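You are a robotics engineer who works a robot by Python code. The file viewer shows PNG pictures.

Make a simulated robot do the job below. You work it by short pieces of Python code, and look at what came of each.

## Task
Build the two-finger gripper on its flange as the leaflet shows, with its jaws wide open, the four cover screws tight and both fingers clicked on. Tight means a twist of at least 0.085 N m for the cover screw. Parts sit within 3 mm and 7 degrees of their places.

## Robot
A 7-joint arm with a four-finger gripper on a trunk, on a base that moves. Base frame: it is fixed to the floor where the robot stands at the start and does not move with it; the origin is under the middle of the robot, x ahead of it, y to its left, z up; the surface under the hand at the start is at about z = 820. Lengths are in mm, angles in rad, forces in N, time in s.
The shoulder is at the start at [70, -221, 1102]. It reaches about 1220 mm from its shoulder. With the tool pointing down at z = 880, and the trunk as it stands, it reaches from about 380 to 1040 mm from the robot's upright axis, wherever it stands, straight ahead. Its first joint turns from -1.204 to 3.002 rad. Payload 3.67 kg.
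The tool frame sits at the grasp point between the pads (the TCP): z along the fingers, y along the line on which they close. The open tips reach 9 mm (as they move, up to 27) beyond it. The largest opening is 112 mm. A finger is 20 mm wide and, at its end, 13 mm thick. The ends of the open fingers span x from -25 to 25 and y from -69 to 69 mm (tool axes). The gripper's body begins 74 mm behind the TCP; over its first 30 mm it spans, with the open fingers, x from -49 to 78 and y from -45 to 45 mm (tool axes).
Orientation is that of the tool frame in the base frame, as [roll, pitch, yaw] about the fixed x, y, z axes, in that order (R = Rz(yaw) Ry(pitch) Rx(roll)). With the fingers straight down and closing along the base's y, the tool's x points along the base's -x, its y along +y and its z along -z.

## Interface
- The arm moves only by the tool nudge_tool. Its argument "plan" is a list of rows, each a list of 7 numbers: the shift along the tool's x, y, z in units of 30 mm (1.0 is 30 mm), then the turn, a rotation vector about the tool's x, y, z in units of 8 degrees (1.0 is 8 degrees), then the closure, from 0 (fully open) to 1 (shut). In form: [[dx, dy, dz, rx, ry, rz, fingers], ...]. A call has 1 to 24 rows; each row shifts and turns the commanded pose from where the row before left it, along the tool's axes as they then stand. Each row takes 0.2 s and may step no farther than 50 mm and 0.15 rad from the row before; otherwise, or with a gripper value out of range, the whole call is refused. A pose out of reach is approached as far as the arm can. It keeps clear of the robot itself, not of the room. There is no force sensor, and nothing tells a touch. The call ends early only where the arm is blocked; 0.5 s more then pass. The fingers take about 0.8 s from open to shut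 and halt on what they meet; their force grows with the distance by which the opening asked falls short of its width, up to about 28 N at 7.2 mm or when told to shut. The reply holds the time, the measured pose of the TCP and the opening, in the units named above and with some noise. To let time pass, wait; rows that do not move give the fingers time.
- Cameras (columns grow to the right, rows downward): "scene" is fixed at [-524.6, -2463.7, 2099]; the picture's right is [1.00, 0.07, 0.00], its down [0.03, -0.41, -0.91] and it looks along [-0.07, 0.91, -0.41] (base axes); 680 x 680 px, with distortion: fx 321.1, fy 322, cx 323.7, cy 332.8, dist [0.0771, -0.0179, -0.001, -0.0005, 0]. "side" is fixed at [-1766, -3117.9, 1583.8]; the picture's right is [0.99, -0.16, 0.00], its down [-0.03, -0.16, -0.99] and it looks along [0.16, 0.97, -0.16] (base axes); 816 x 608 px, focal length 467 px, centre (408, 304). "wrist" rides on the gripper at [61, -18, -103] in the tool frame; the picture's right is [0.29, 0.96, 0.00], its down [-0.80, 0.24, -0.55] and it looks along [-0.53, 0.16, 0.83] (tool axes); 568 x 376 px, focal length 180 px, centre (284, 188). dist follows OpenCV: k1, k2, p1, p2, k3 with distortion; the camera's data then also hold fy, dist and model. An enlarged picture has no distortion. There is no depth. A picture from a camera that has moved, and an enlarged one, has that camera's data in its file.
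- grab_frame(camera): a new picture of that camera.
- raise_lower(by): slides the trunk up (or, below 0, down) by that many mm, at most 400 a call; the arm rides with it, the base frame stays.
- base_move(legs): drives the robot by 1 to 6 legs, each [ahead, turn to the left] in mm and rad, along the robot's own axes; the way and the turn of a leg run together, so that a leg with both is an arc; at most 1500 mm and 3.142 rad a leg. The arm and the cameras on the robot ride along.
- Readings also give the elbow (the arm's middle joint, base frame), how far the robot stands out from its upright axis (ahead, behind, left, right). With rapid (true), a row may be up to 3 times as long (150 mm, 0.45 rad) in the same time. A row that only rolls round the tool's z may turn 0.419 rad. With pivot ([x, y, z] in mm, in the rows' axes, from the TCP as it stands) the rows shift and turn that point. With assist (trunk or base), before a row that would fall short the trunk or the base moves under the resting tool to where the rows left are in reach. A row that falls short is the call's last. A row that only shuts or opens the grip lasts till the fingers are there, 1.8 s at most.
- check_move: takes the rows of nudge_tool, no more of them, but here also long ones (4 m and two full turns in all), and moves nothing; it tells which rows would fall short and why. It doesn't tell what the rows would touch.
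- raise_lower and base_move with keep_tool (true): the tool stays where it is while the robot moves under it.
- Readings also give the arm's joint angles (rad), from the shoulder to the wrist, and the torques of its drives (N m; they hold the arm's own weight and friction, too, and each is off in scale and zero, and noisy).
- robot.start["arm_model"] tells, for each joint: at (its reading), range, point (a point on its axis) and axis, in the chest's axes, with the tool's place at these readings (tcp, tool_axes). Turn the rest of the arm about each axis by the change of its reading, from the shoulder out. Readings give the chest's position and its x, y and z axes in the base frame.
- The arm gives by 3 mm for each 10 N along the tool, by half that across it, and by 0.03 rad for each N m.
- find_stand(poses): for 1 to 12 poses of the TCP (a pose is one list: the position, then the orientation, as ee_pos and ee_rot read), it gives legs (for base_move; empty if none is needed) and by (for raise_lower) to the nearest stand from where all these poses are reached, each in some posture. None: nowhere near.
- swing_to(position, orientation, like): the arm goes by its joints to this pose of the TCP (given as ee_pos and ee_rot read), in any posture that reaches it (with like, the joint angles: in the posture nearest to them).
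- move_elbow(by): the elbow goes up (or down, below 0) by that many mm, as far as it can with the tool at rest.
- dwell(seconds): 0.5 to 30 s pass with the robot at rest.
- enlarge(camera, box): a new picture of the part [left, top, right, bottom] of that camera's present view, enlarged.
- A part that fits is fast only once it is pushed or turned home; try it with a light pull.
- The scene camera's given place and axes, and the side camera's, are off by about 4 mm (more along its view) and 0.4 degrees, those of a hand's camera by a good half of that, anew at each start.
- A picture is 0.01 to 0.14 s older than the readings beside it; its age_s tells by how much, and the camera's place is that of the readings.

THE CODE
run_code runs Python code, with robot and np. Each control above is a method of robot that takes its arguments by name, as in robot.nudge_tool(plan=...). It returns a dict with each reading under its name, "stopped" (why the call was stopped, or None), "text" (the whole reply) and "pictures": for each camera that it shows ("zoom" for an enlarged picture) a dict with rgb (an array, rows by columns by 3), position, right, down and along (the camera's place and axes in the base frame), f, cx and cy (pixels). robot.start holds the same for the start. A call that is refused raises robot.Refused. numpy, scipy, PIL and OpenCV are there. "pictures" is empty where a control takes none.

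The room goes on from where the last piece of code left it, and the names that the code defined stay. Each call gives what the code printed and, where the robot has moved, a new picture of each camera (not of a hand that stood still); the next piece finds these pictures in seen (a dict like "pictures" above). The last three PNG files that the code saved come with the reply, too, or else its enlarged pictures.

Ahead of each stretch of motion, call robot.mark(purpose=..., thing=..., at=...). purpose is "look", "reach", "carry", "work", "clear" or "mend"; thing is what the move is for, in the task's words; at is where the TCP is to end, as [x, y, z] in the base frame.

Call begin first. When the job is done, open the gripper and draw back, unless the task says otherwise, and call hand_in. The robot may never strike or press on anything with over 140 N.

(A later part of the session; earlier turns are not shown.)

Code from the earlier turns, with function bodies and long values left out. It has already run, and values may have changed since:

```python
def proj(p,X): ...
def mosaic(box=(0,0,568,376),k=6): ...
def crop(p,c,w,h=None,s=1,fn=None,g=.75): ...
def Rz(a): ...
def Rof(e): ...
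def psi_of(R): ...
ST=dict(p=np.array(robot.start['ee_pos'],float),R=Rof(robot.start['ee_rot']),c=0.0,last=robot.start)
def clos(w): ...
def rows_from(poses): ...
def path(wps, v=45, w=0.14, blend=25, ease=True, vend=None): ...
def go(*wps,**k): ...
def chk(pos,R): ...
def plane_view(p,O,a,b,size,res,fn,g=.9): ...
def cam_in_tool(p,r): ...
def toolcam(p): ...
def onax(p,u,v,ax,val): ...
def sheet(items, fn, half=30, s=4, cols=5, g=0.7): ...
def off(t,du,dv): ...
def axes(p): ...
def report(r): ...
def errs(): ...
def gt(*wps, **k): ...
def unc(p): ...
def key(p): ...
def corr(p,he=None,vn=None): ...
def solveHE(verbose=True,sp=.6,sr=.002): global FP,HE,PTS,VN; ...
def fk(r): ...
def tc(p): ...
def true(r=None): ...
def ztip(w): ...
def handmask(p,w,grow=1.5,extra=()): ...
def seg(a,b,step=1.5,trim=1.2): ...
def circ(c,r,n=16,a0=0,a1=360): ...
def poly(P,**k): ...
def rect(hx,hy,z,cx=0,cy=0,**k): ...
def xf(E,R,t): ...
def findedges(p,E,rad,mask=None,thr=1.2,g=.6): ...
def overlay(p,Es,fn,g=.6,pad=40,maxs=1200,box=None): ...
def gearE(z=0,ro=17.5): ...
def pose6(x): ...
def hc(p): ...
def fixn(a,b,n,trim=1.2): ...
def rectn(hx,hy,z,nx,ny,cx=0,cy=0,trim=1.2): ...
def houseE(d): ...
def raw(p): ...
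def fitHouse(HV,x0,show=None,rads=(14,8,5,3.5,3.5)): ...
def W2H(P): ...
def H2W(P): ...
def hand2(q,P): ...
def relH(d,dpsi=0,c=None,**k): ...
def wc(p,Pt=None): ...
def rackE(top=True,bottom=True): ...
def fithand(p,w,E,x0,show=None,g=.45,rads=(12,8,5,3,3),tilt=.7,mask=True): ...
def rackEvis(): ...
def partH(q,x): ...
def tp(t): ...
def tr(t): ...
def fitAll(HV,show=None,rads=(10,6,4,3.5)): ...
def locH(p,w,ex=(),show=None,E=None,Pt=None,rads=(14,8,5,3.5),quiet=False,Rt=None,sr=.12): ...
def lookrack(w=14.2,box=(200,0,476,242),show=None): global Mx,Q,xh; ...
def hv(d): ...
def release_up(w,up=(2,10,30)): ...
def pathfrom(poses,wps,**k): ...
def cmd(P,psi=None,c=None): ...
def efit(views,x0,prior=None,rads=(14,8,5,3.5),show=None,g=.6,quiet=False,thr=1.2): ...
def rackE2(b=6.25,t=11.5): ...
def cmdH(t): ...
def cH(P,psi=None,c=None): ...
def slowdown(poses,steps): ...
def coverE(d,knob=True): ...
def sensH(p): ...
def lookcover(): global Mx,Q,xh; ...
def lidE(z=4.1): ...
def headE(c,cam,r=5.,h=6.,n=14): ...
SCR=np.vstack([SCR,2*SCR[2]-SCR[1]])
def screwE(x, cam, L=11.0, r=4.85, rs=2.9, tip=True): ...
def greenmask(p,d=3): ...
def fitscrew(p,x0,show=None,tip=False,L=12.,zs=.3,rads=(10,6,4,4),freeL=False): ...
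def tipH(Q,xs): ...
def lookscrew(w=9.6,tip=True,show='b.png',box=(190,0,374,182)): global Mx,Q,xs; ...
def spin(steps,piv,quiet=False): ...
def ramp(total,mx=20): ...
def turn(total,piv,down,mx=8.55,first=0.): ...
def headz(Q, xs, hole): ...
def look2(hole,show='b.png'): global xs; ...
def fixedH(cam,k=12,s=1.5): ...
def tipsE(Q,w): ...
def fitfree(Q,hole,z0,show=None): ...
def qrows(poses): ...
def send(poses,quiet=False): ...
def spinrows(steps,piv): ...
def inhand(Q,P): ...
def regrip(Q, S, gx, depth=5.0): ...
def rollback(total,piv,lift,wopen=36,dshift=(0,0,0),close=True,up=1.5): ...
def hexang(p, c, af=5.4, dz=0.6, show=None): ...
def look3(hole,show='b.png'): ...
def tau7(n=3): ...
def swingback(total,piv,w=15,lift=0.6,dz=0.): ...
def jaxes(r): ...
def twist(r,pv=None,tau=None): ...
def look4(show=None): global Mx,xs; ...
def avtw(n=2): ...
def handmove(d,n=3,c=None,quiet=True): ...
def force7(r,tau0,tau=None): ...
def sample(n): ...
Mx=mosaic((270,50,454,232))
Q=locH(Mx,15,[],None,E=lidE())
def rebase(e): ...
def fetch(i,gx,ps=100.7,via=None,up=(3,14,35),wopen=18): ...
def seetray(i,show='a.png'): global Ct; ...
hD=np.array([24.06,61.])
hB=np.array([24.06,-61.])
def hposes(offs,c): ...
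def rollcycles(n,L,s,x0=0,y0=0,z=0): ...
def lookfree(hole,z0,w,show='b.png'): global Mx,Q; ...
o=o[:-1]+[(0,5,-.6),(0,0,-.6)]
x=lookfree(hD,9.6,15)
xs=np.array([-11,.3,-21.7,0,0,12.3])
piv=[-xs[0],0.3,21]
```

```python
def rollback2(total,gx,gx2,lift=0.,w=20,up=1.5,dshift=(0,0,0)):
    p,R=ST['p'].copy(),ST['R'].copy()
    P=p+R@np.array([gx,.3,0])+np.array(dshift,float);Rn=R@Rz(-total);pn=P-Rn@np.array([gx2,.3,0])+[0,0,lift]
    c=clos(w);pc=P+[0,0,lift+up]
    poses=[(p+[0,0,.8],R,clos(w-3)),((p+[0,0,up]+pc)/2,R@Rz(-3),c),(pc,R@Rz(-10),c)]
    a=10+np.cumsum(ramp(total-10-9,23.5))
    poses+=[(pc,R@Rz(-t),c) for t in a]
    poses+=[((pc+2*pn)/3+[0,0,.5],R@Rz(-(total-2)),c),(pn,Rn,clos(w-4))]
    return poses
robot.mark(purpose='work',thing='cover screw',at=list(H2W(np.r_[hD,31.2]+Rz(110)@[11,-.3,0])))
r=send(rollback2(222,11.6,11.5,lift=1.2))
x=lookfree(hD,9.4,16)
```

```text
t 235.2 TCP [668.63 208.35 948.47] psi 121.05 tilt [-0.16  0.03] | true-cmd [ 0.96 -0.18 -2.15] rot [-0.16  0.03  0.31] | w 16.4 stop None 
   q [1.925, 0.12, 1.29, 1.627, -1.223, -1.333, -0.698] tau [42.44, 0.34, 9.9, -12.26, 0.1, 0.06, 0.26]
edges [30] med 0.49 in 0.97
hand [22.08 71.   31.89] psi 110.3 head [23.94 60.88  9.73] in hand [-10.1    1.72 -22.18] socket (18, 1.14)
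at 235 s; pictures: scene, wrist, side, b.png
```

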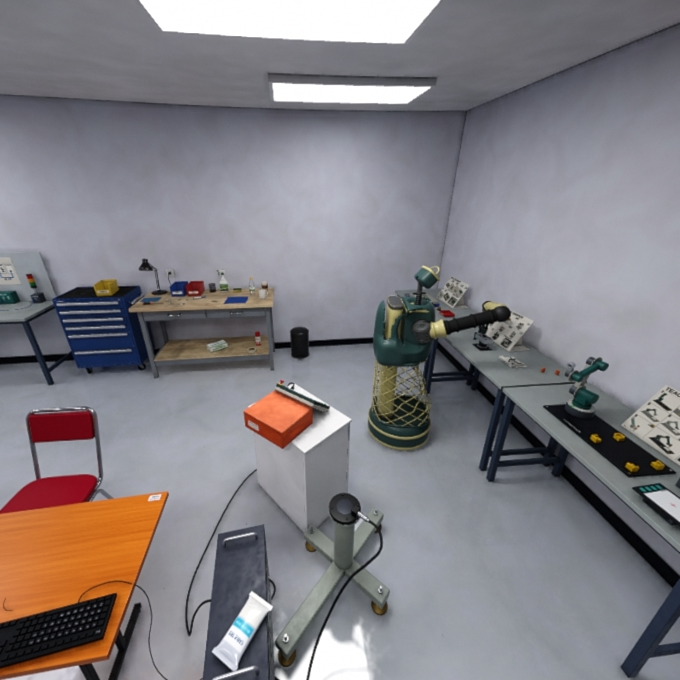

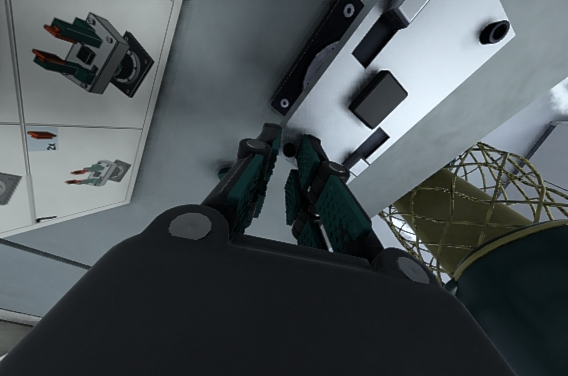

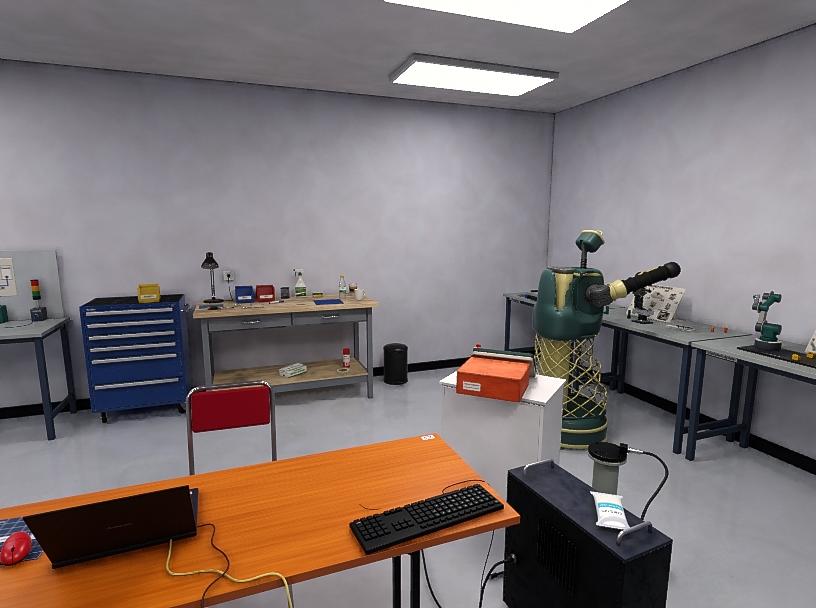

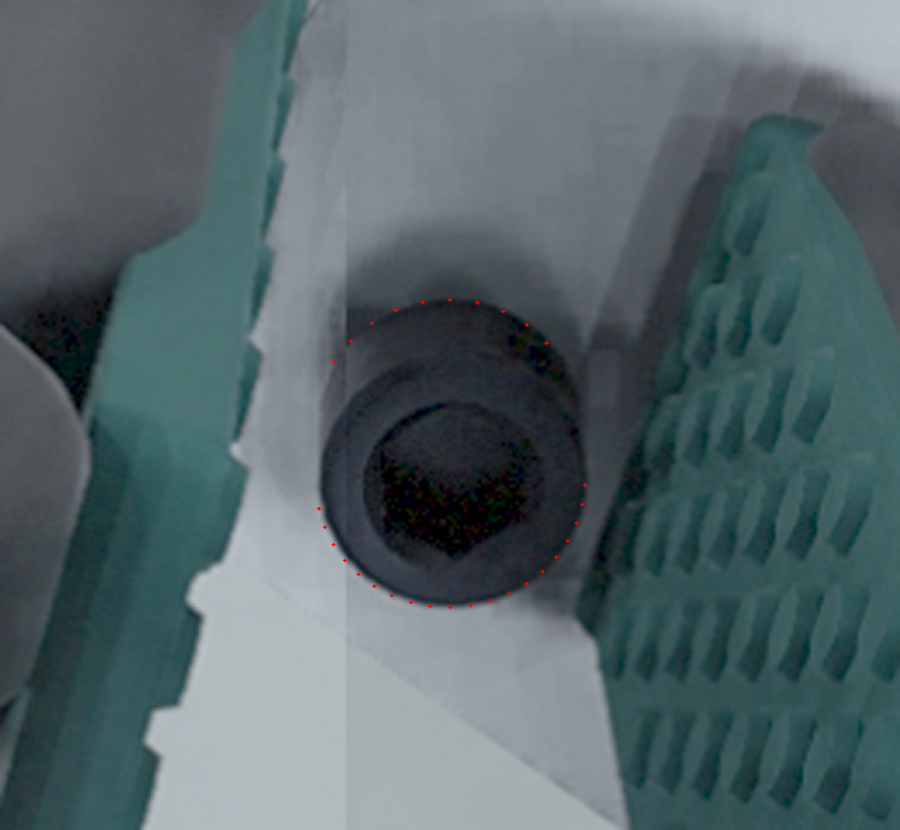

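```python
def tighten(nmax,step=36,need=2):
    global piv
    a=look4();hist=[]
    for k in range(nmax):
        piv=[-xs[0],.3,21]
        r=turn(step,piv,0.05,mx=8.5)
        if r['stopped']:break
        b=look4('a.png');s=(b-a+10)%60-10;a=b;hist.append(s);print('slip',hist)
        if len(hist)>=need and sum(hist[-need:])>=step*need-10:print('TIGHT');break
    return hist
robot.mark(purpose='work',thing='cover screw',at=list(H2W(np.r_[hD,31.2]+Rz(0)@[11,-.3,0])))
r=regrip(Q,x,11.5,4.7)
xs=np.array([-11.5,.3,-21.5,0,0,12.3])
h=tighten(5)
```

```text
screw in hand [-10.1    1.72 -22.18] shift [ 1.4   1.42 -0.78]
t 236.4 TCP [666.96 209.05 948.82] psi 120.67 tilt [-0.35 -0.37] | true-cmd [ 1.35 -0.   -0.9 ] rot [-0.35 -0.38 -0.07] | w 9.7 stop None 
   q [1.93, 0.117, 1.286, 1.632, -1.225, -1.33, -0.684] tau [41.21, -0.38, 9.99, -10.57, 0.57, 0.54, 0.29]
edges [10] med 0.17 in 1.0
   screw x -12.37 socket in hand (22, 1.51) force [-2.19  2.64] twist 0.07
t 238.0 TCP [673.52 211.36 949.45] psi 84.99 tilt [ 0.05 -0.08] | true-cmd [ 0.42  0.8  -0.27] rot [ 0.05 -0.08  0.25] | w 9.5 stop None 
   q [1.974, 0.098, 1.229, 1.611, -1.164, -1.278, -0.101] tau [41.28, 2.32, 7.71, -12.18, -0.02, -0.54, 0.2]
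edges [10] med 0.23 in 1.0
   screw x -12.81 socket in hand (40, 1.6) force [-0.58 -2.05] twist -0.01
slip [18]
t 239.6 TCP [681.13 207.18 949.52] psi 49.24 tilt [-0.03 -0.1 ] | true-cmd [ 0.82 -0.08 -0.2 ] rot [-0.03 -0.1   0.5 ] | w 8.7 stop None 
   q [2.032, 0.079, 1.155, 1.6, -1.093, -1.222, 0.478] tau [41.8, 2.24, 8.17, -13.17, 0.16, -0.39, 0.3]
edges [9] med 0.21 in 1.0
   screw x -12.05 socket in hand (4, 1.44) force [-1.15 -1.28] twist 0.09
slip [18, 24]
t 241.1 TCP [685.49 200.8  949.17] psi 12.95 tilt [0.14 0.22] | true-cmd [ 1.53  0.04 -0.55] rot [0.14 0.22 0.21] | w 9.5 stop None 
   q [2.1, 0.056, 1.066, 1.6, -0.998, -1.15, 1.054] tau [41.63, 3.6, 6.58, -14.57, -0.29, -0.49, 0.24]
edges [8] med 0.18 in 1.0
   screw x -11.55 socket in hand (17, 1.41) force [ 0.48 -2.14] twist 0.06
slip [18, 24, 13]
t 242.6 TCP [684.38 193.64 948.42] psi -23.14 tilt [0.23 0.17] | true-cmd [ 1.25 -0.03 -1.29] rot [0.23 0.17 0.12] | w 9.2 stop None 
   q [2.169, 0.026, 0.974, 1.616, -0.901, -1.07, 1.627] tau [39.14, 4.62, 5.04, -14.89, -0.34, -0.56, 0.18]
edges [9] med 0.24 in 1.0
   screw x -11.87 socket in hand (50, 1.48) force [ 0.41 -2.49] twist -0.01
slip [18, 24, 13, 33]
t 244.1 TCP [678.69 188.51 948.99] psi -59.11 tilt [ 0.26 -0.2 ] | true-cmd [ 0.54  0.23 -0.72] rot [ 0.26 -0.2   0.15] | w 10.0 stop None 
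   q [2.264, -0.028, 0.866, 1.641, -0.764, -0.976, 2.178] tau [37.2, 6.28, 4.76, -14.47, 0.84, -1.08, 0.15]
edges [8] med 0.16 in 1.0
   screw x -11.61 socket in hand (23, 1.71) force [-5.96 -2.05] twist 0.01
slip [18, 24, 13, 33, 33]
TIGHT
at 244 s; pictures: scene, wrist, side, a.png
```

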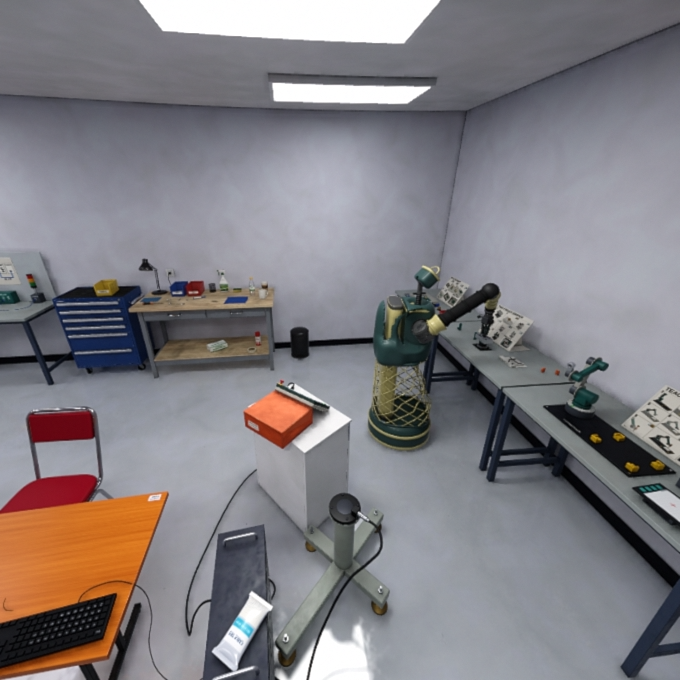

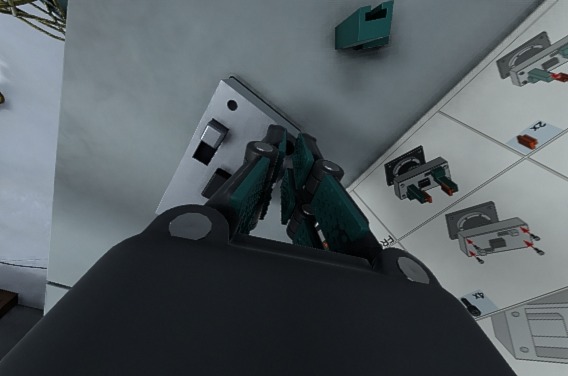

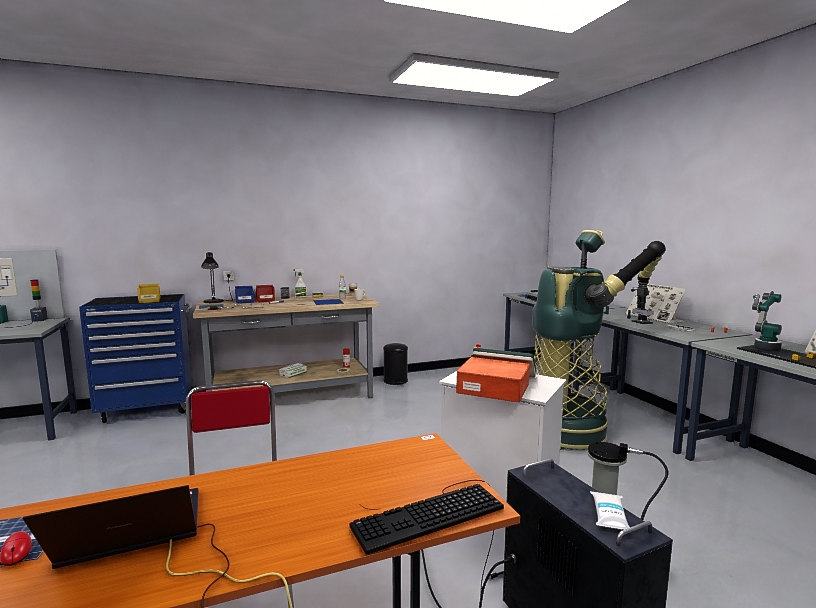

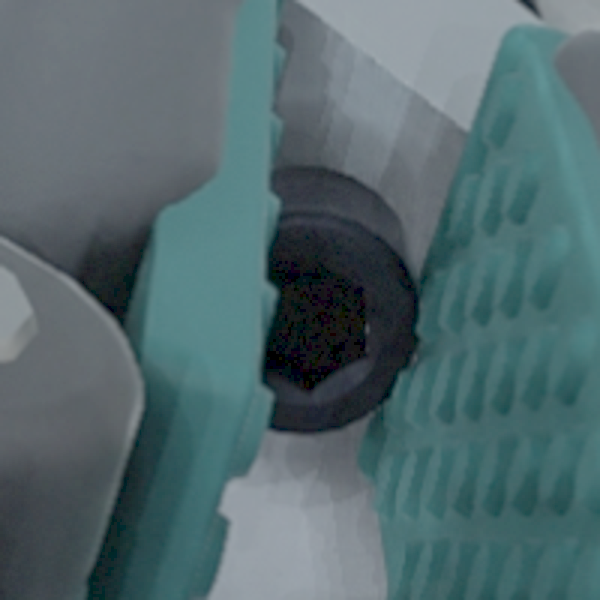

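```python
MF3=wc(mosaic((300,0,420,70)))
r=fetch(3,20,ps=-79.3)
def seetray(i,show='a.png'):
    global Ct
    p=wc(robot.grab_frame(camera='wrist')['pictures']['wrist']);u=proj(p,SCR[i]-[0,0,3]).astype(int)
    Ct=wc(mosaic((u[0]-47,u[1]-31,u[0]+47,u[1]+31)))
    x=efit([(Ct,greenmask(Ct),lambda x:headE(x,Ct['position'],4.85,5.8,20))],SCR[i],lambda x:(x[2:]-848)/.05,rads=(18,12,8,5,4),g=.5,thr=2.,show=[show]);print('screw',x,x-SCR[i]);return x
S=seetray(3)
```

```text
t 249.2 TCP [ 763.97 -203.68  882.86] psi -79.30 tilt [0.2  0.09] | true-cmd [ 0.44 -1.39 -2.95] rot [ 0.2   0.09 -0.04] | w 19.6 stop None 
   q [2.283, 0.457, 0.504, 1.761, -0.909, -0.895, 2.091] tau [41.12, -9.25, 6.11, -16.38, -0.04, 0.03, 0.26]
edges [29] med 0.26 in 0.83
screw [ 761.33 -183.17  848.  ] [ 1.24 -0.15  0.  ]
at 249 s; pictures: scene, wrist, side, c.png, a.png
```

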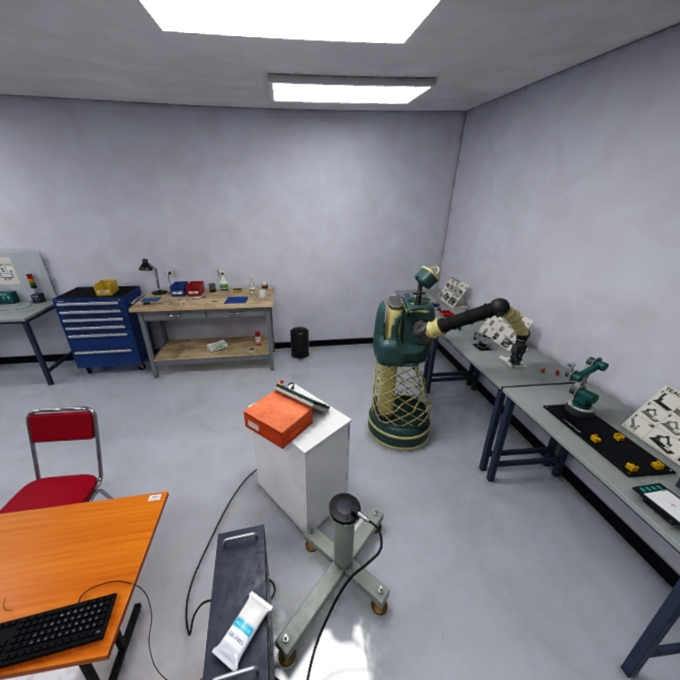

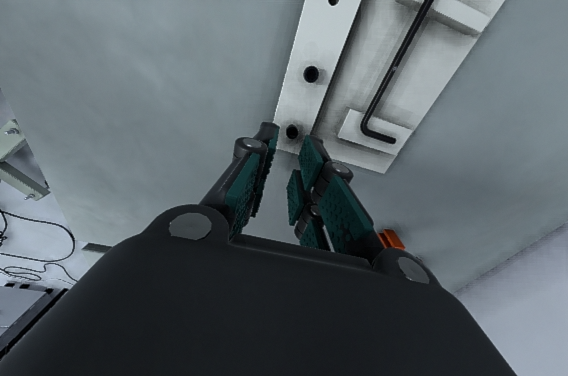

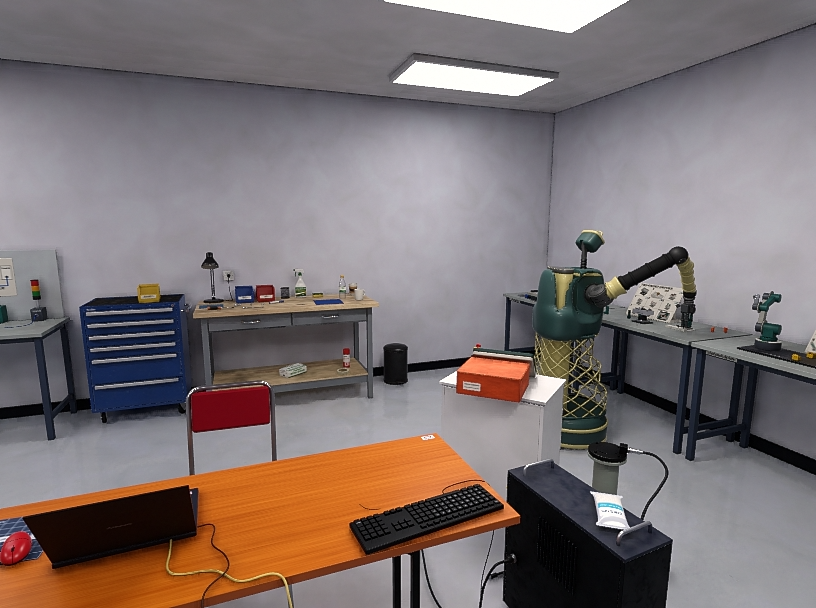

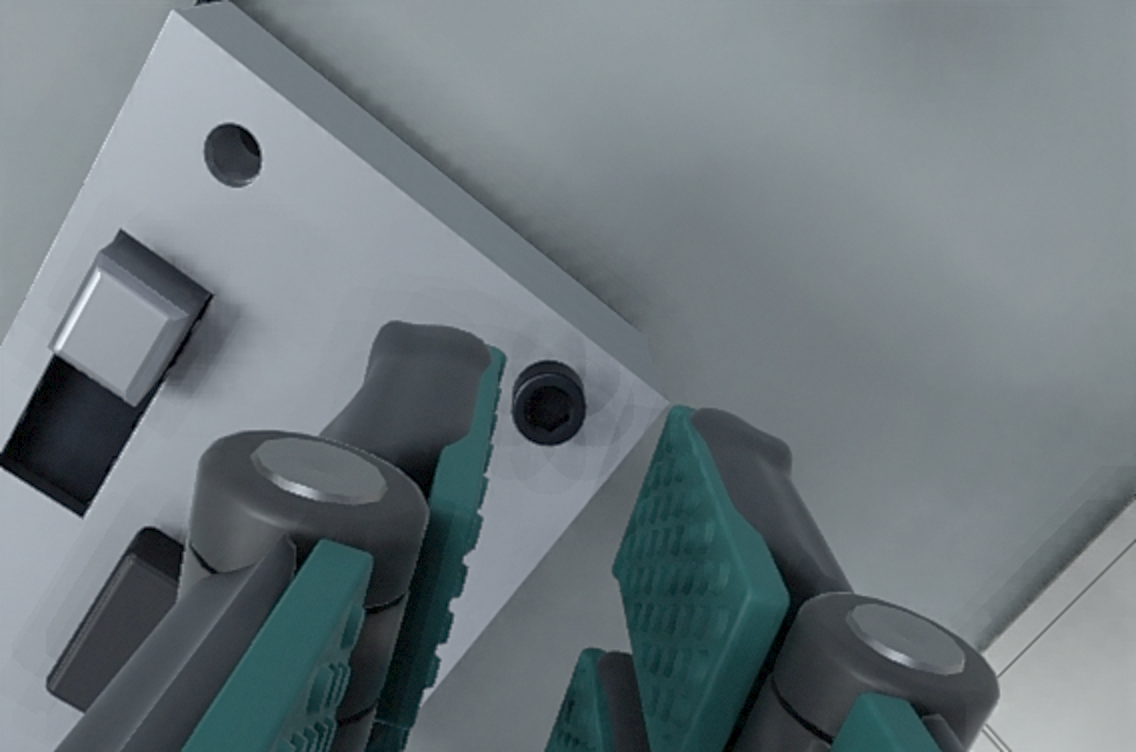

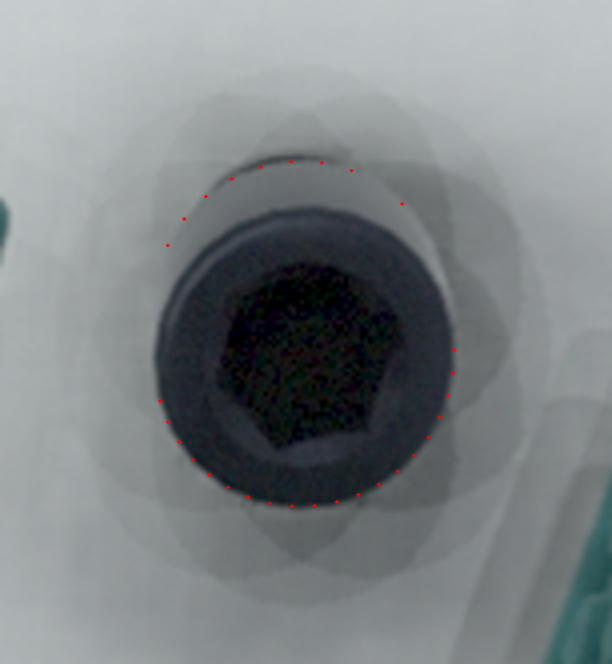

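```python
def pickscrew(S,gx,ps,ez=-1.7):
    global xs
    P,Rm=true()
    T=S+Rz(ps)@[gx,-.3,0]+[0,0,21.1];d=T-P;d[2]=T[2]-ez-ST['p'][2];print(T,d)
    robot.mark(purpose='reach',thing='cover screw',at=list(T))
    p0=ST['p'].copy();Rr=ST['R']
    poses=[(p0+[d[0]*a,d[1]*a,d[2]*b],Rr,clos(19)) for a,b in[(.7,.25),(1,.6),(1,.87),(1,1)]]+[(p0+d,Rr,1.0)]
    r=send(poses)
    xs=np.array([-gx,.3,-21.1,0,0,12.3]);look4('a.png');print(xs)
def look4(show=None):
    global Mx,xs
    p=hc(robot.grab_frame(camera='wrist')['pictures']['wrist']);u=proj(p,xs[:3]-[0,0,3]).astype(int)
    Mx=mosaic((u[0]-47,u[1]-31,u[0]+47,u[1]+31))
    xs=fitscrew(Mx,xs,None,False,L=12.3);a=hexang(hc(Mx),xs[:3]);tw=twist(ST['last'],[-xs[0],xs[1]])
    print('   screw x %.2f socket in hand'%xs[0],a,'force',tw[:2],'twist %.2f'%tw[2])
    if show:crop(Mx,proj(hc(Mx),xs[:3]-[0,0,3]),200,200,3,show,g=.45)
    return a[0]
pickscrew(S,20.2,-79.3)
```

```text
[ 764.79 -203.07  869.1 ] [  0.81   0.61 -15.01]
t 250.7 TCP [ 764.33 -202.47  868.57] psi -79.36 tilt [0.15 0.19] | true-cmd [-0.04 -0.64 -2.24] rot [ 0.15  0.19 -0.09] | w 10.1 stop None 
   q [2.262, 0.454, 0.503, 1.758, -0.923, -0.88, 2.1] tau [41.49, -8.73, 6.47, -16.0, -0.06, 0.02, 0.28]
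edges [12] med 0.22 in 0.92
   screw x -20.12 socket in hand (0, 1.3) force [ 0.28 -0.07] twist 0.06
[-20.12   0.35 -21.06   0.01   0.01  12.3 ]
at 251 s; pictures: scene, wrist, side, a.png
```

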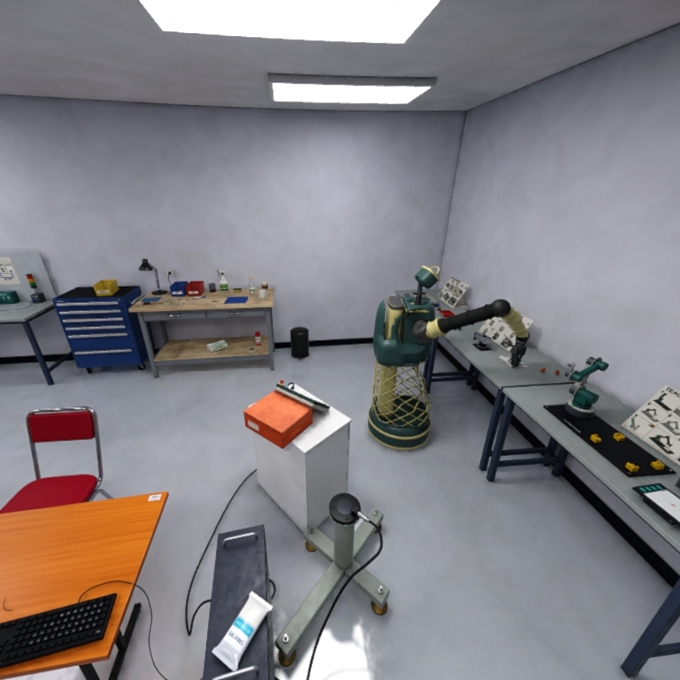

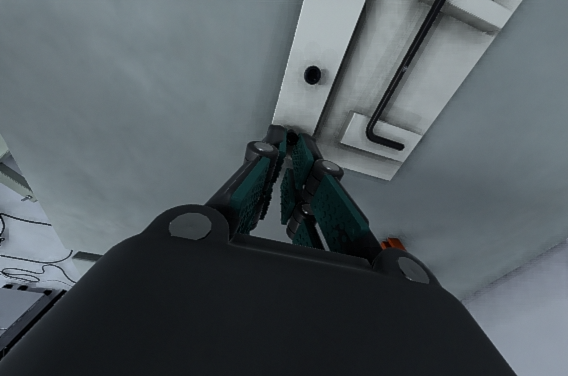

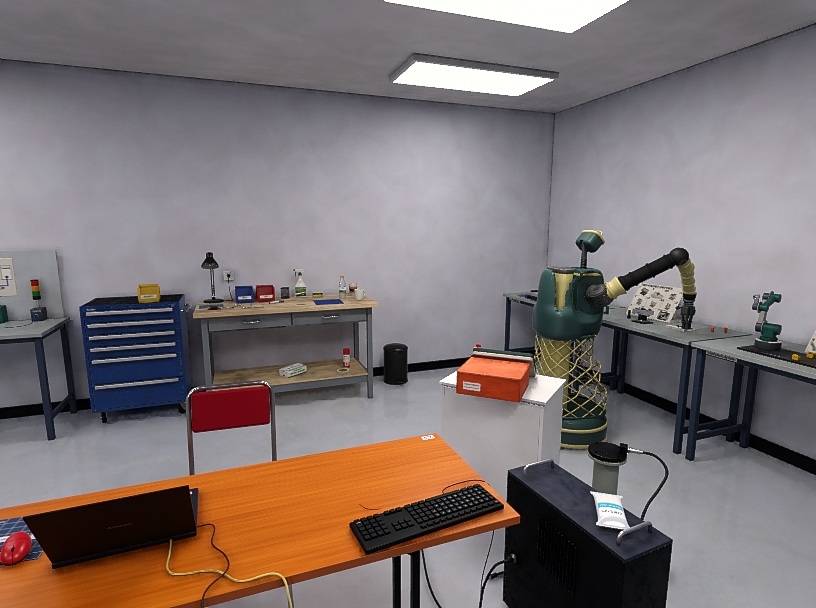

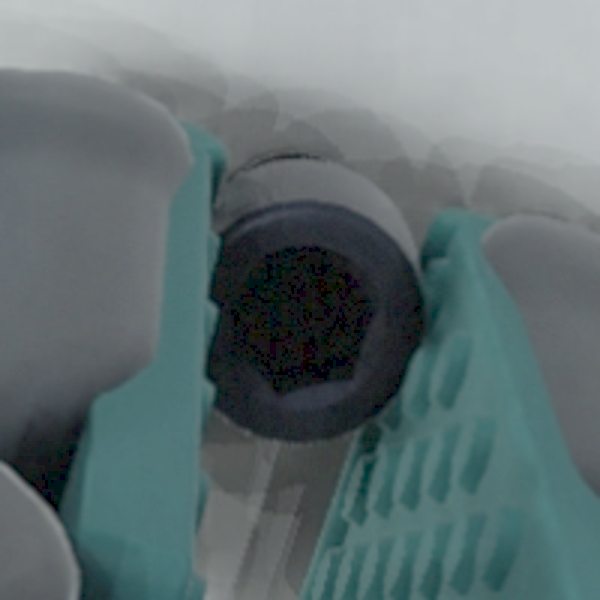

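```python
TH=np.r_[hB,48]+Rz(-48)@[20.1,-.3,0]
robot.mark(purpose='carry',thing='cover screw',at=list(H2W(TH)))
p0=ST['p'].copy();Rr=ST['R']
poses=[(p0+[0,0,u],Rr,1.0) for u in(3,10,22)]
poses=pathfrom(poses,[(p0+[-8,25,90],None,None),cH(TH+[3,-50,32],-50),cH(TH+[0,0,24],-48),cH(TH+[0,0,7],-48)],blend=25)
poses=slowdown(poses,[3,2.5,1.5]);print(len(poses))
r=send(poses)
xs=np.array([-20.12,.35,-21.06,0,0,12.3])
lookscrew(box=(150,0,426,182))
```

```text
17
t 254.4 TCP [710.61  67.23 963.94] psi -37.44 tilt [-0.25  0.18] | true-cmd [-0.26  0.09 -1.98] rot [-0.25  0.18 -0.18] | w 10.1 stop None 
   q [2.253, 0.192, 0.853, 1.719, -0.878, -1.044, 1.731] tau [41.37, 1.47, 6.55, -17.8, -0.09, 0.01, 0.16]
edges [21] med 0.32 in 0.86
hand [ 36.5  -75.42  46.87] psi -48.2 screw in hand [-20.07   0.31 -21.02  -0.     0.77  12.3 ] head [ 23.25 -60.33  25.86] tip [ 23.01 -60.22   7.56]
at 254 s; pictures: scene, wrist, side, b.png
```

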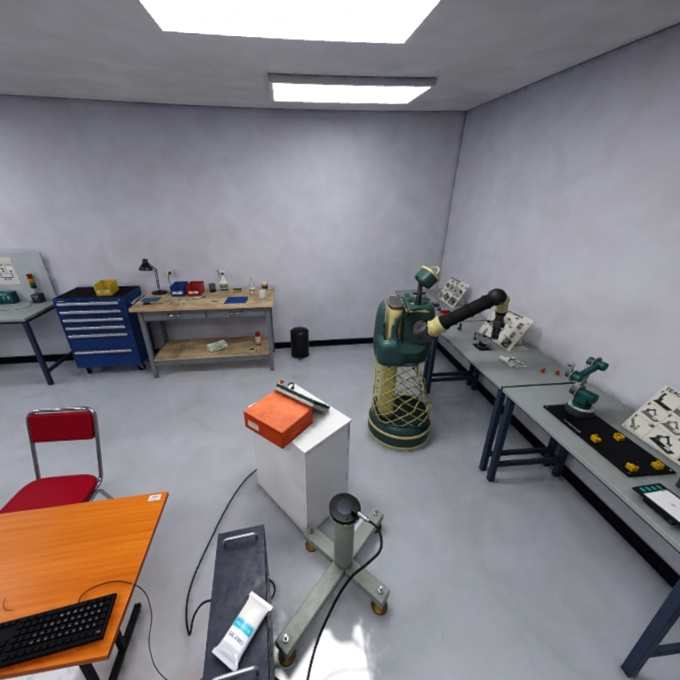

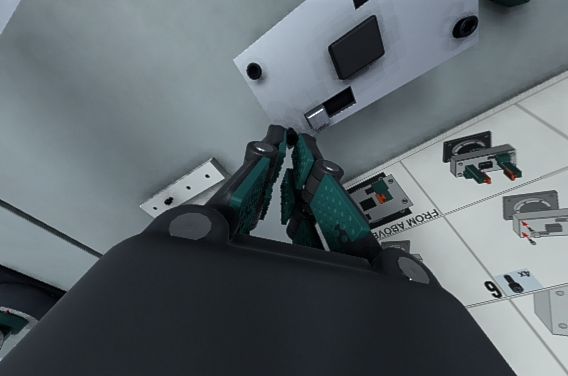

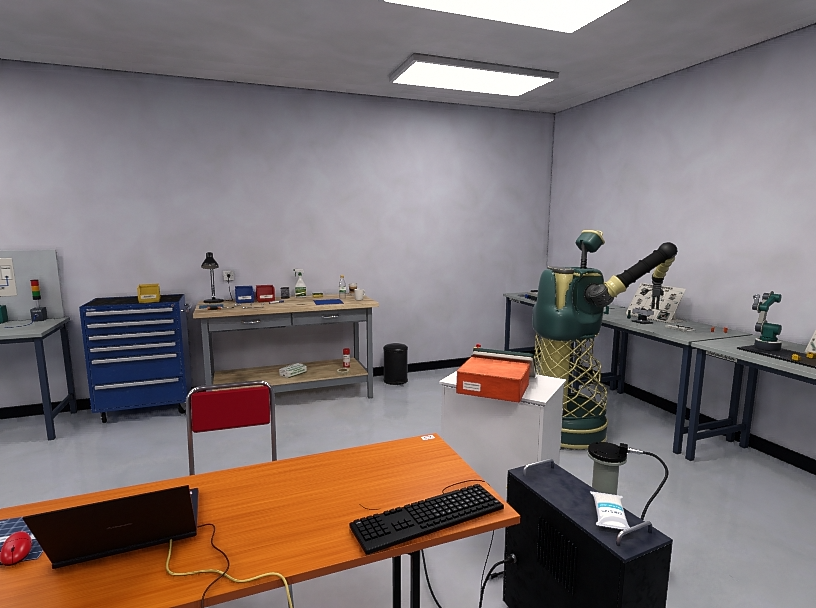

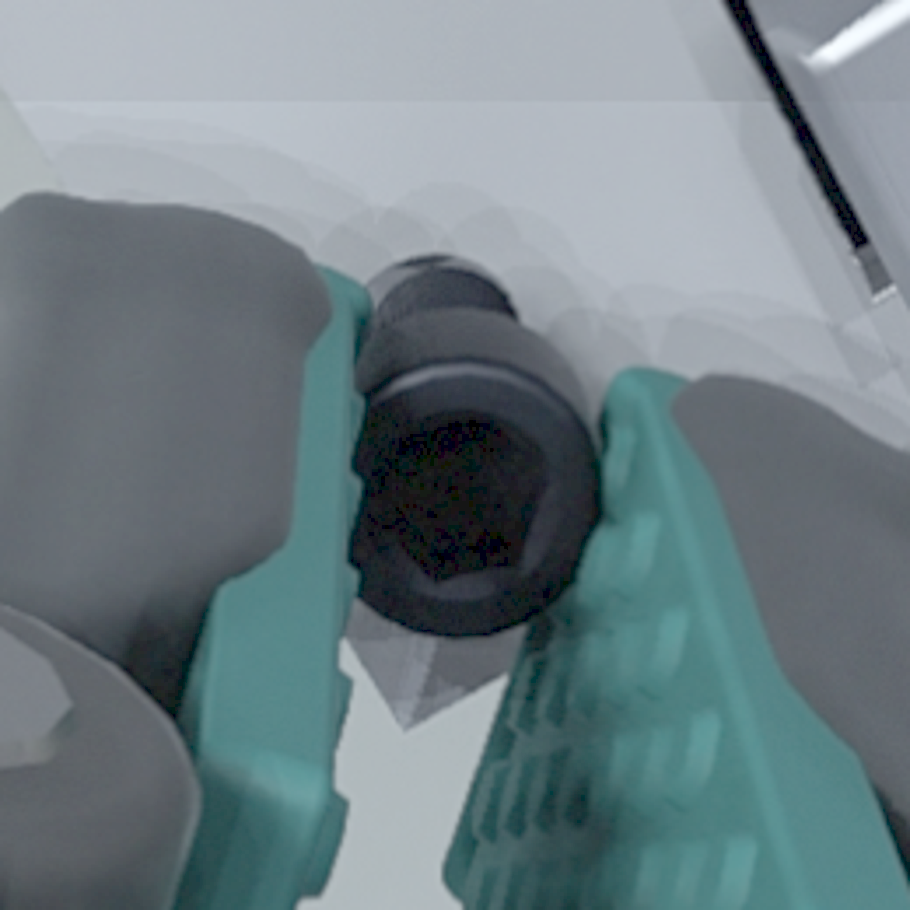

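```python
def feed(hole,ps,gx):
    t=tipH(Q,xs);d=hv([hole[0]-t[0],hole[1]-t[1],0]);p0=ST['p'].copy();Rr=ST['R'];D=t[2]+18.3-14.4+.8
    robot.mark(purpose='carry',thing='cover screw',at=list(H2W(np.r_[hole,35.4]+Rz(ps)@[gx,-.3,0])))
    g=t[2]-4.1
    poses=[(p0+d-[0,0,max(0,g-3)],Rr,1.),(p0+d-[0,0,g-.8],Rr,1.)]+[(p0+d-[0,0,g+(D-g)*f],Rr,1.) for f in(.12,.38,.66,.88,1)]
    return send(poses)
r=feed(hB,-48,20.1)
def look3(hole,show='b.png'):
    lookscrew(tip=False,show=show,box=(150,0,426,182));z,e=headz(Q,xs,hole);print('head top by sight line %.2f (miss %.2f) grip depth %.2f'%(z,e,z-(Q['Pt'][2]-26.1)))
    a=hexang(hc(Mx),xs[:3]);print('socket angle in hand',a,'in housing',round((a[0]+psi_of(Q['Rt']))%60,1));return z
z=look3(hB)
```

```text
t 256.0 TCP [712.14  66.55 952.11] psi -37.39 tilt [-0.17  0.18] | true-cmd [ 0.13 -0.1  -1.51] rot [-0.17  0.18 -0.13] | w 10.1 stop None 
   q [2.244, 0.187, 0.841, 1.721, -0.883, -1.026, 1.731] tau [40.59, 0.35, 6.36, -17.99, -0.34, 0.15, 0.26]
edges [13] med 0.11 in 1.0
hand [ 37.24 -76.53  35.5 ] psi -48.1 screw in hand [-20.27   0.29 -21.01  -0.01   0.    12.3 ] head [ 23.82 -61.29  14.52] tip [ 23.73 -61.34  -3.78]
head top by sight line 14.21 (miss 0.36) grip depth 4.81
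socket angle in hand (0, 1.26) in housing 11.9
at 256 s; pictures: scene, wrist, side, b.png
```

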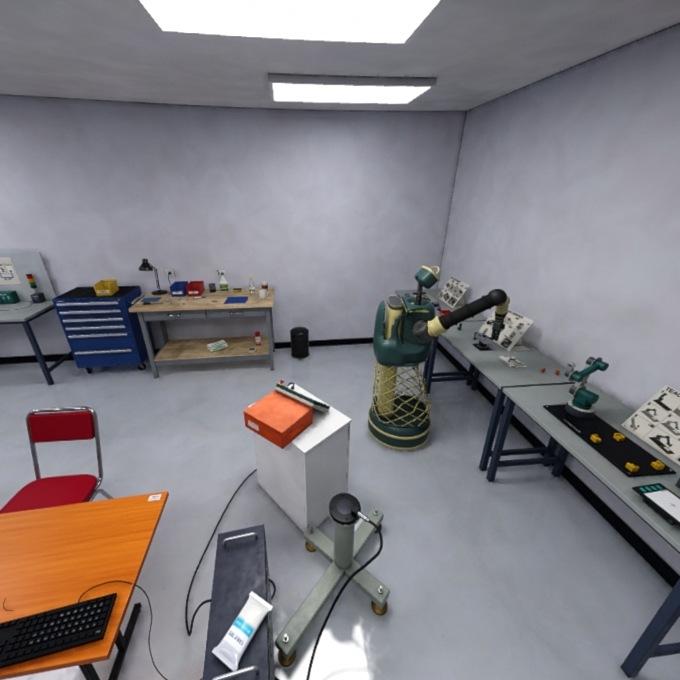

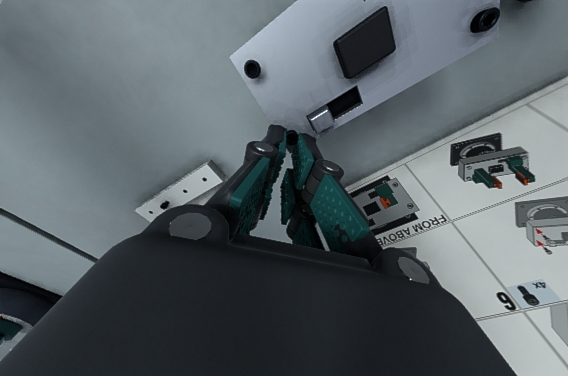

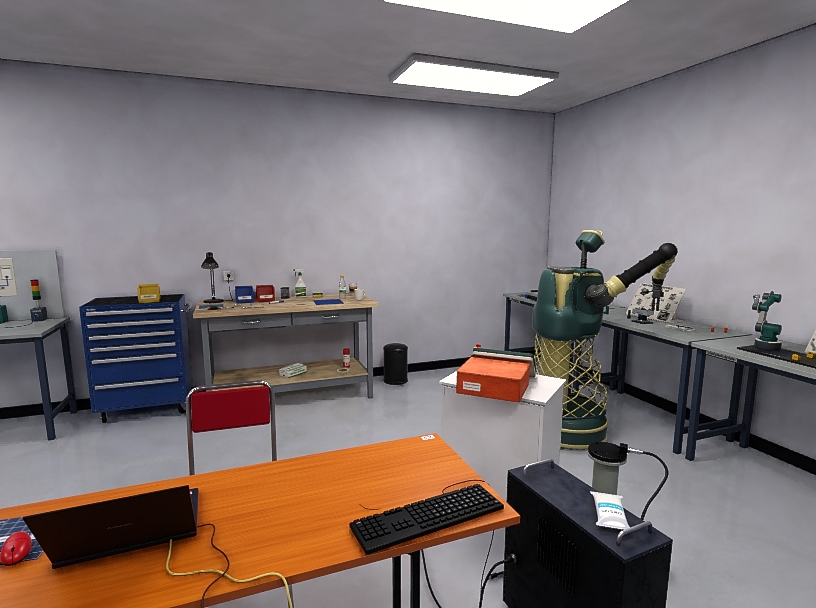

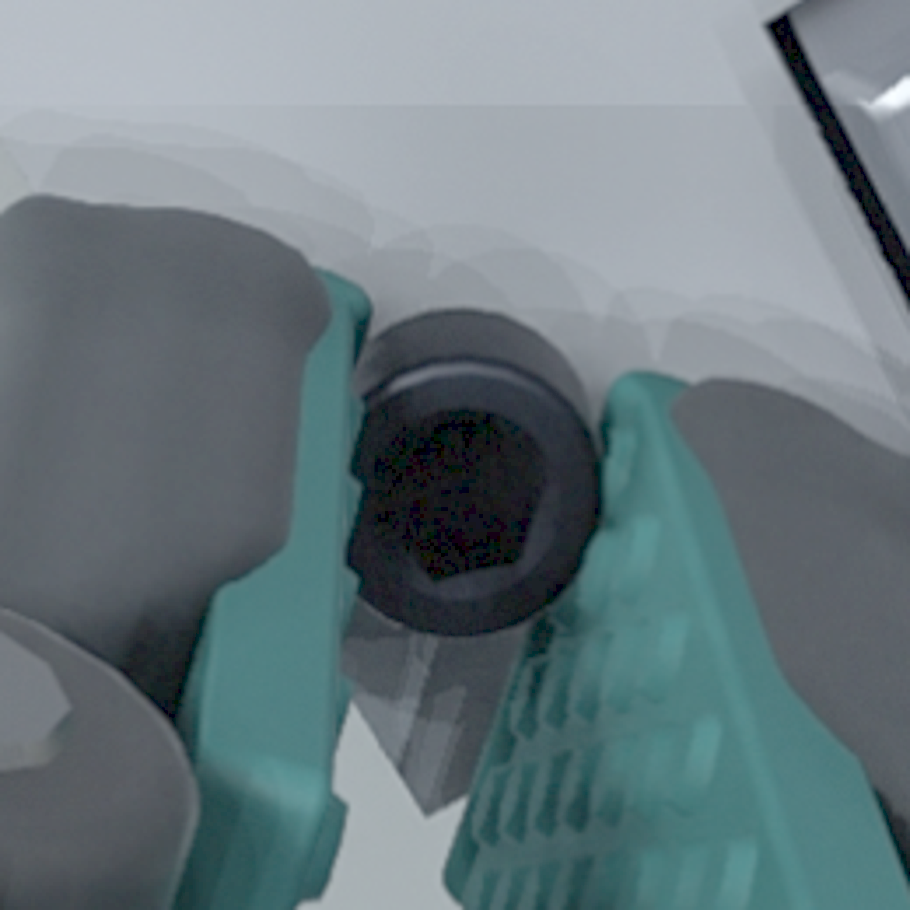

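```python
piv=[20.2,0.3,21]
robot.mark(purpose='work',thing='cover screw',at=list(H2W(np.r_[hB,34.8]+Rz(-90)@[20.2,-.3,0])))
r=turn(42,piv,0.3,mx=8.5,first=0.9)
z=look3(hB)
```

```text
t 257.7 TCP [699.12  59.11 952.88] psi -78.89 tilt [-0.03  0.2 ] | true-cmd [-0.46 -0.1   0.47] rot [-0.03  0.2   0.37] | w 10.1 stop None 
   q [2.342, 0.117, 0.716, 1.761, -0.731, -0.918, 2.361] tau [37.6, 2.15, 3.57, -20.4, -0.81, 1.34, 0.29]
edges [11] med 0.34 in 0.91
hand [ 23.67 -81.73  35.56] psi -89.6 screw in hand [-20.26   0.26 -21.    -0.02   0.01  12.3 ] head [ 23.7  -61.47  14.57] tip [ 23.62 -61.47  -3.73]
head top by sight line 15.40 (miss 0.52) grip depth 5.94
socket angle in hand (1, 1.55) in housing 31.4
at 258 s; pictures: scene, wrist, side, b.png
```

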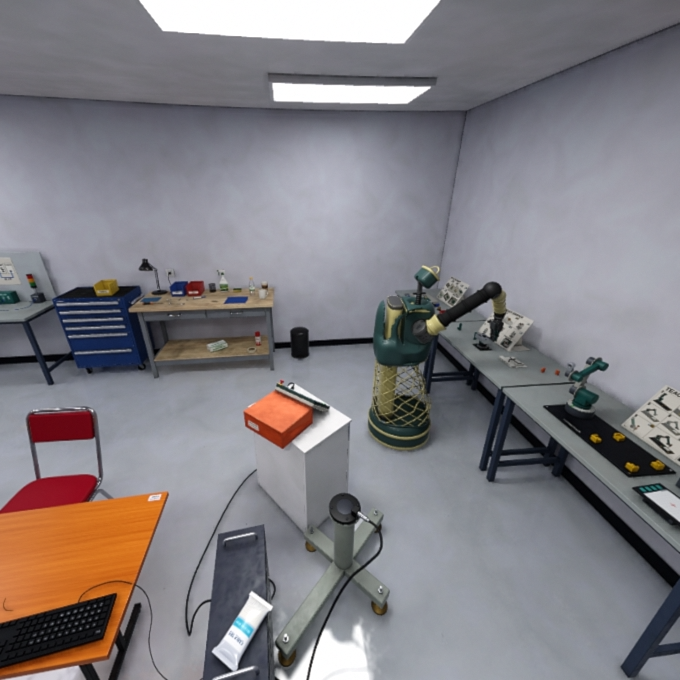

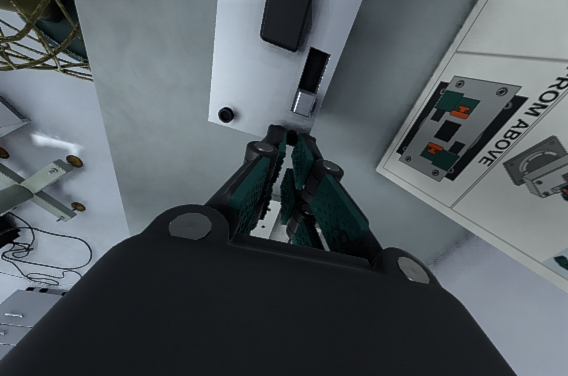

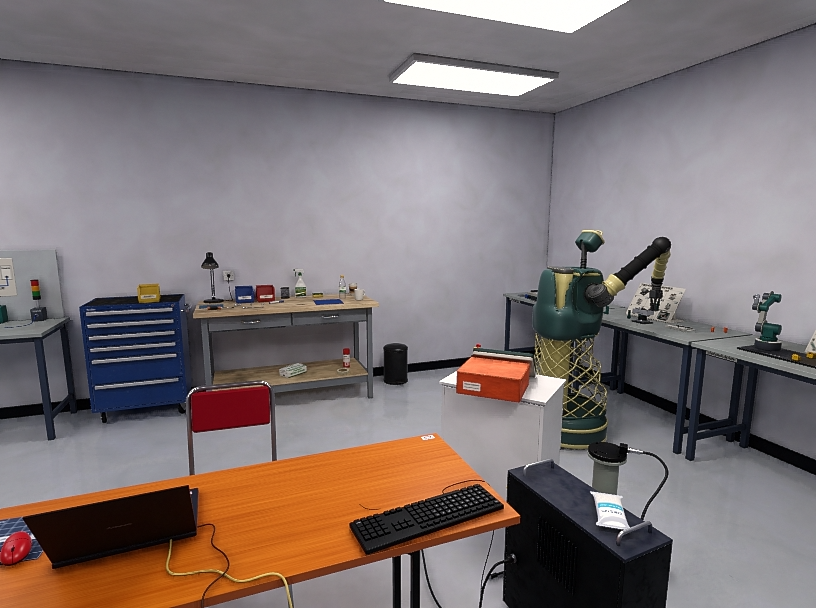

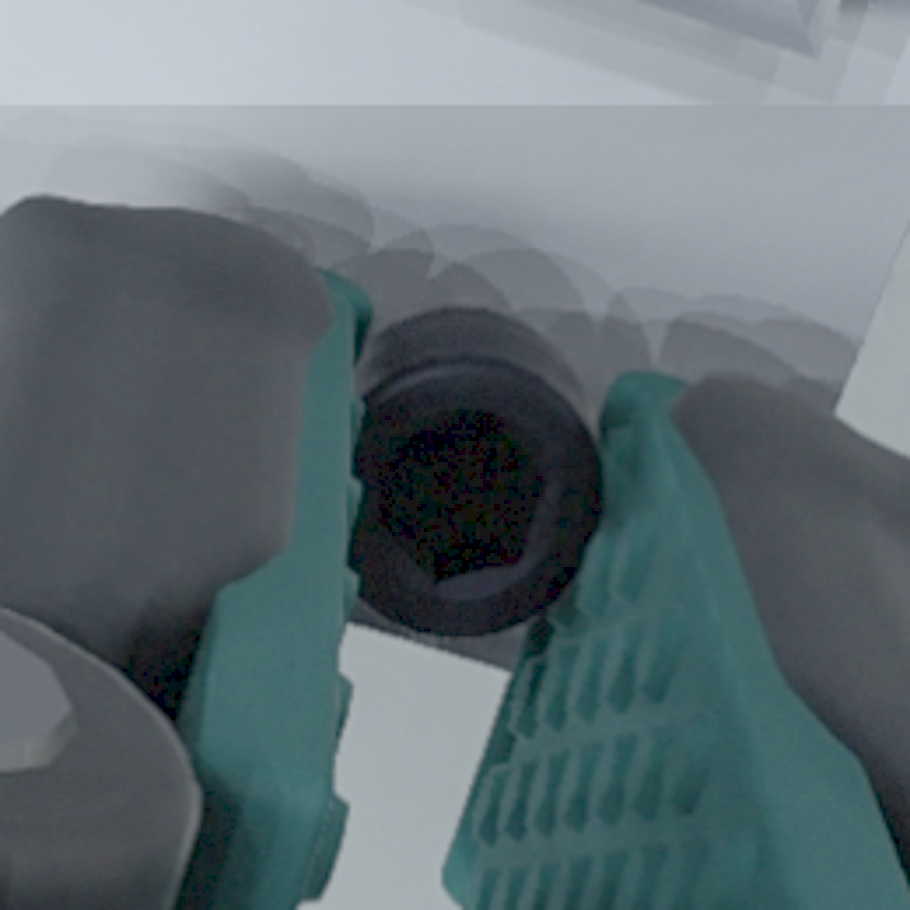

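```python
ML=wc(mosaic((375,55,545,200)))
def rollB(n,xa,xb,s,y0=0,z=0,xe=0):
    o=[];m=(xa+xb)/2
    for k in range(n):
        o+=[(xb,y0+s,z),(m,y0+s,z),(xa,y0+s,z),(xa,y0-s,z),(m,y0-s,z),(xb,y0-s,z)]
    return o+[(xe,y0+.5,z)]
robot.mark(purpose='work',thing='cover screw',at=list(H2W(np.r_[hB,33]+Rz(-90)@[20.2,-.3,0])))
o=[(0,0,.6)]+rollB(4,-8.3,2.2,6.3,y0=.1,z=-.9)
r=send(hposes(o,clos(15)))
def lookfree(hole,z0,w,show='b.png',box=(150,0,426,182)):
    global Q,Mx
    Mx=mosaic(box);Q=locH(Mx,w,[[(x,y,z) for x in(5,25) for y in(-6,6) for z in(20,42)]],E=lidE(),quiet=True)
    x=fitfree(Q,hole,z0,show);a=hexang(Q,x)
    print('hand',Q['Pt'],'psi %.1f'%psi_of(Q['Rt']),'head',x,'in hand',inhand(Q,x),'socket',a);return x
x=lookfree(hB,13.3,15)
```

```text
t 264.0 TCP [698.92  57.85 949.77] psi -79.39 tilt [0.03 0.  ] | true-cmd [-1.25 -1.47 -1.74] rot [ 0.03  0.   -0.13] | w 14.5 stop None 
   q [2.34, 0.119, 0.714, 1.766, -0.74, -0.909, 2.377] tau [39.25, 1.76, 4.81, -18.76, -0.12, -0.13, 0.24]
edges [29] med 1.72 in 0.38
hand [ 23.75 -82.36  32.51] psi -90.1 head [ 23.91 -61.07  14.51] in hand [-21.27   0.11 -18.02] socket (59, 1.46)
at 264 s; pictures: scene, wrist, side, b.png
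```

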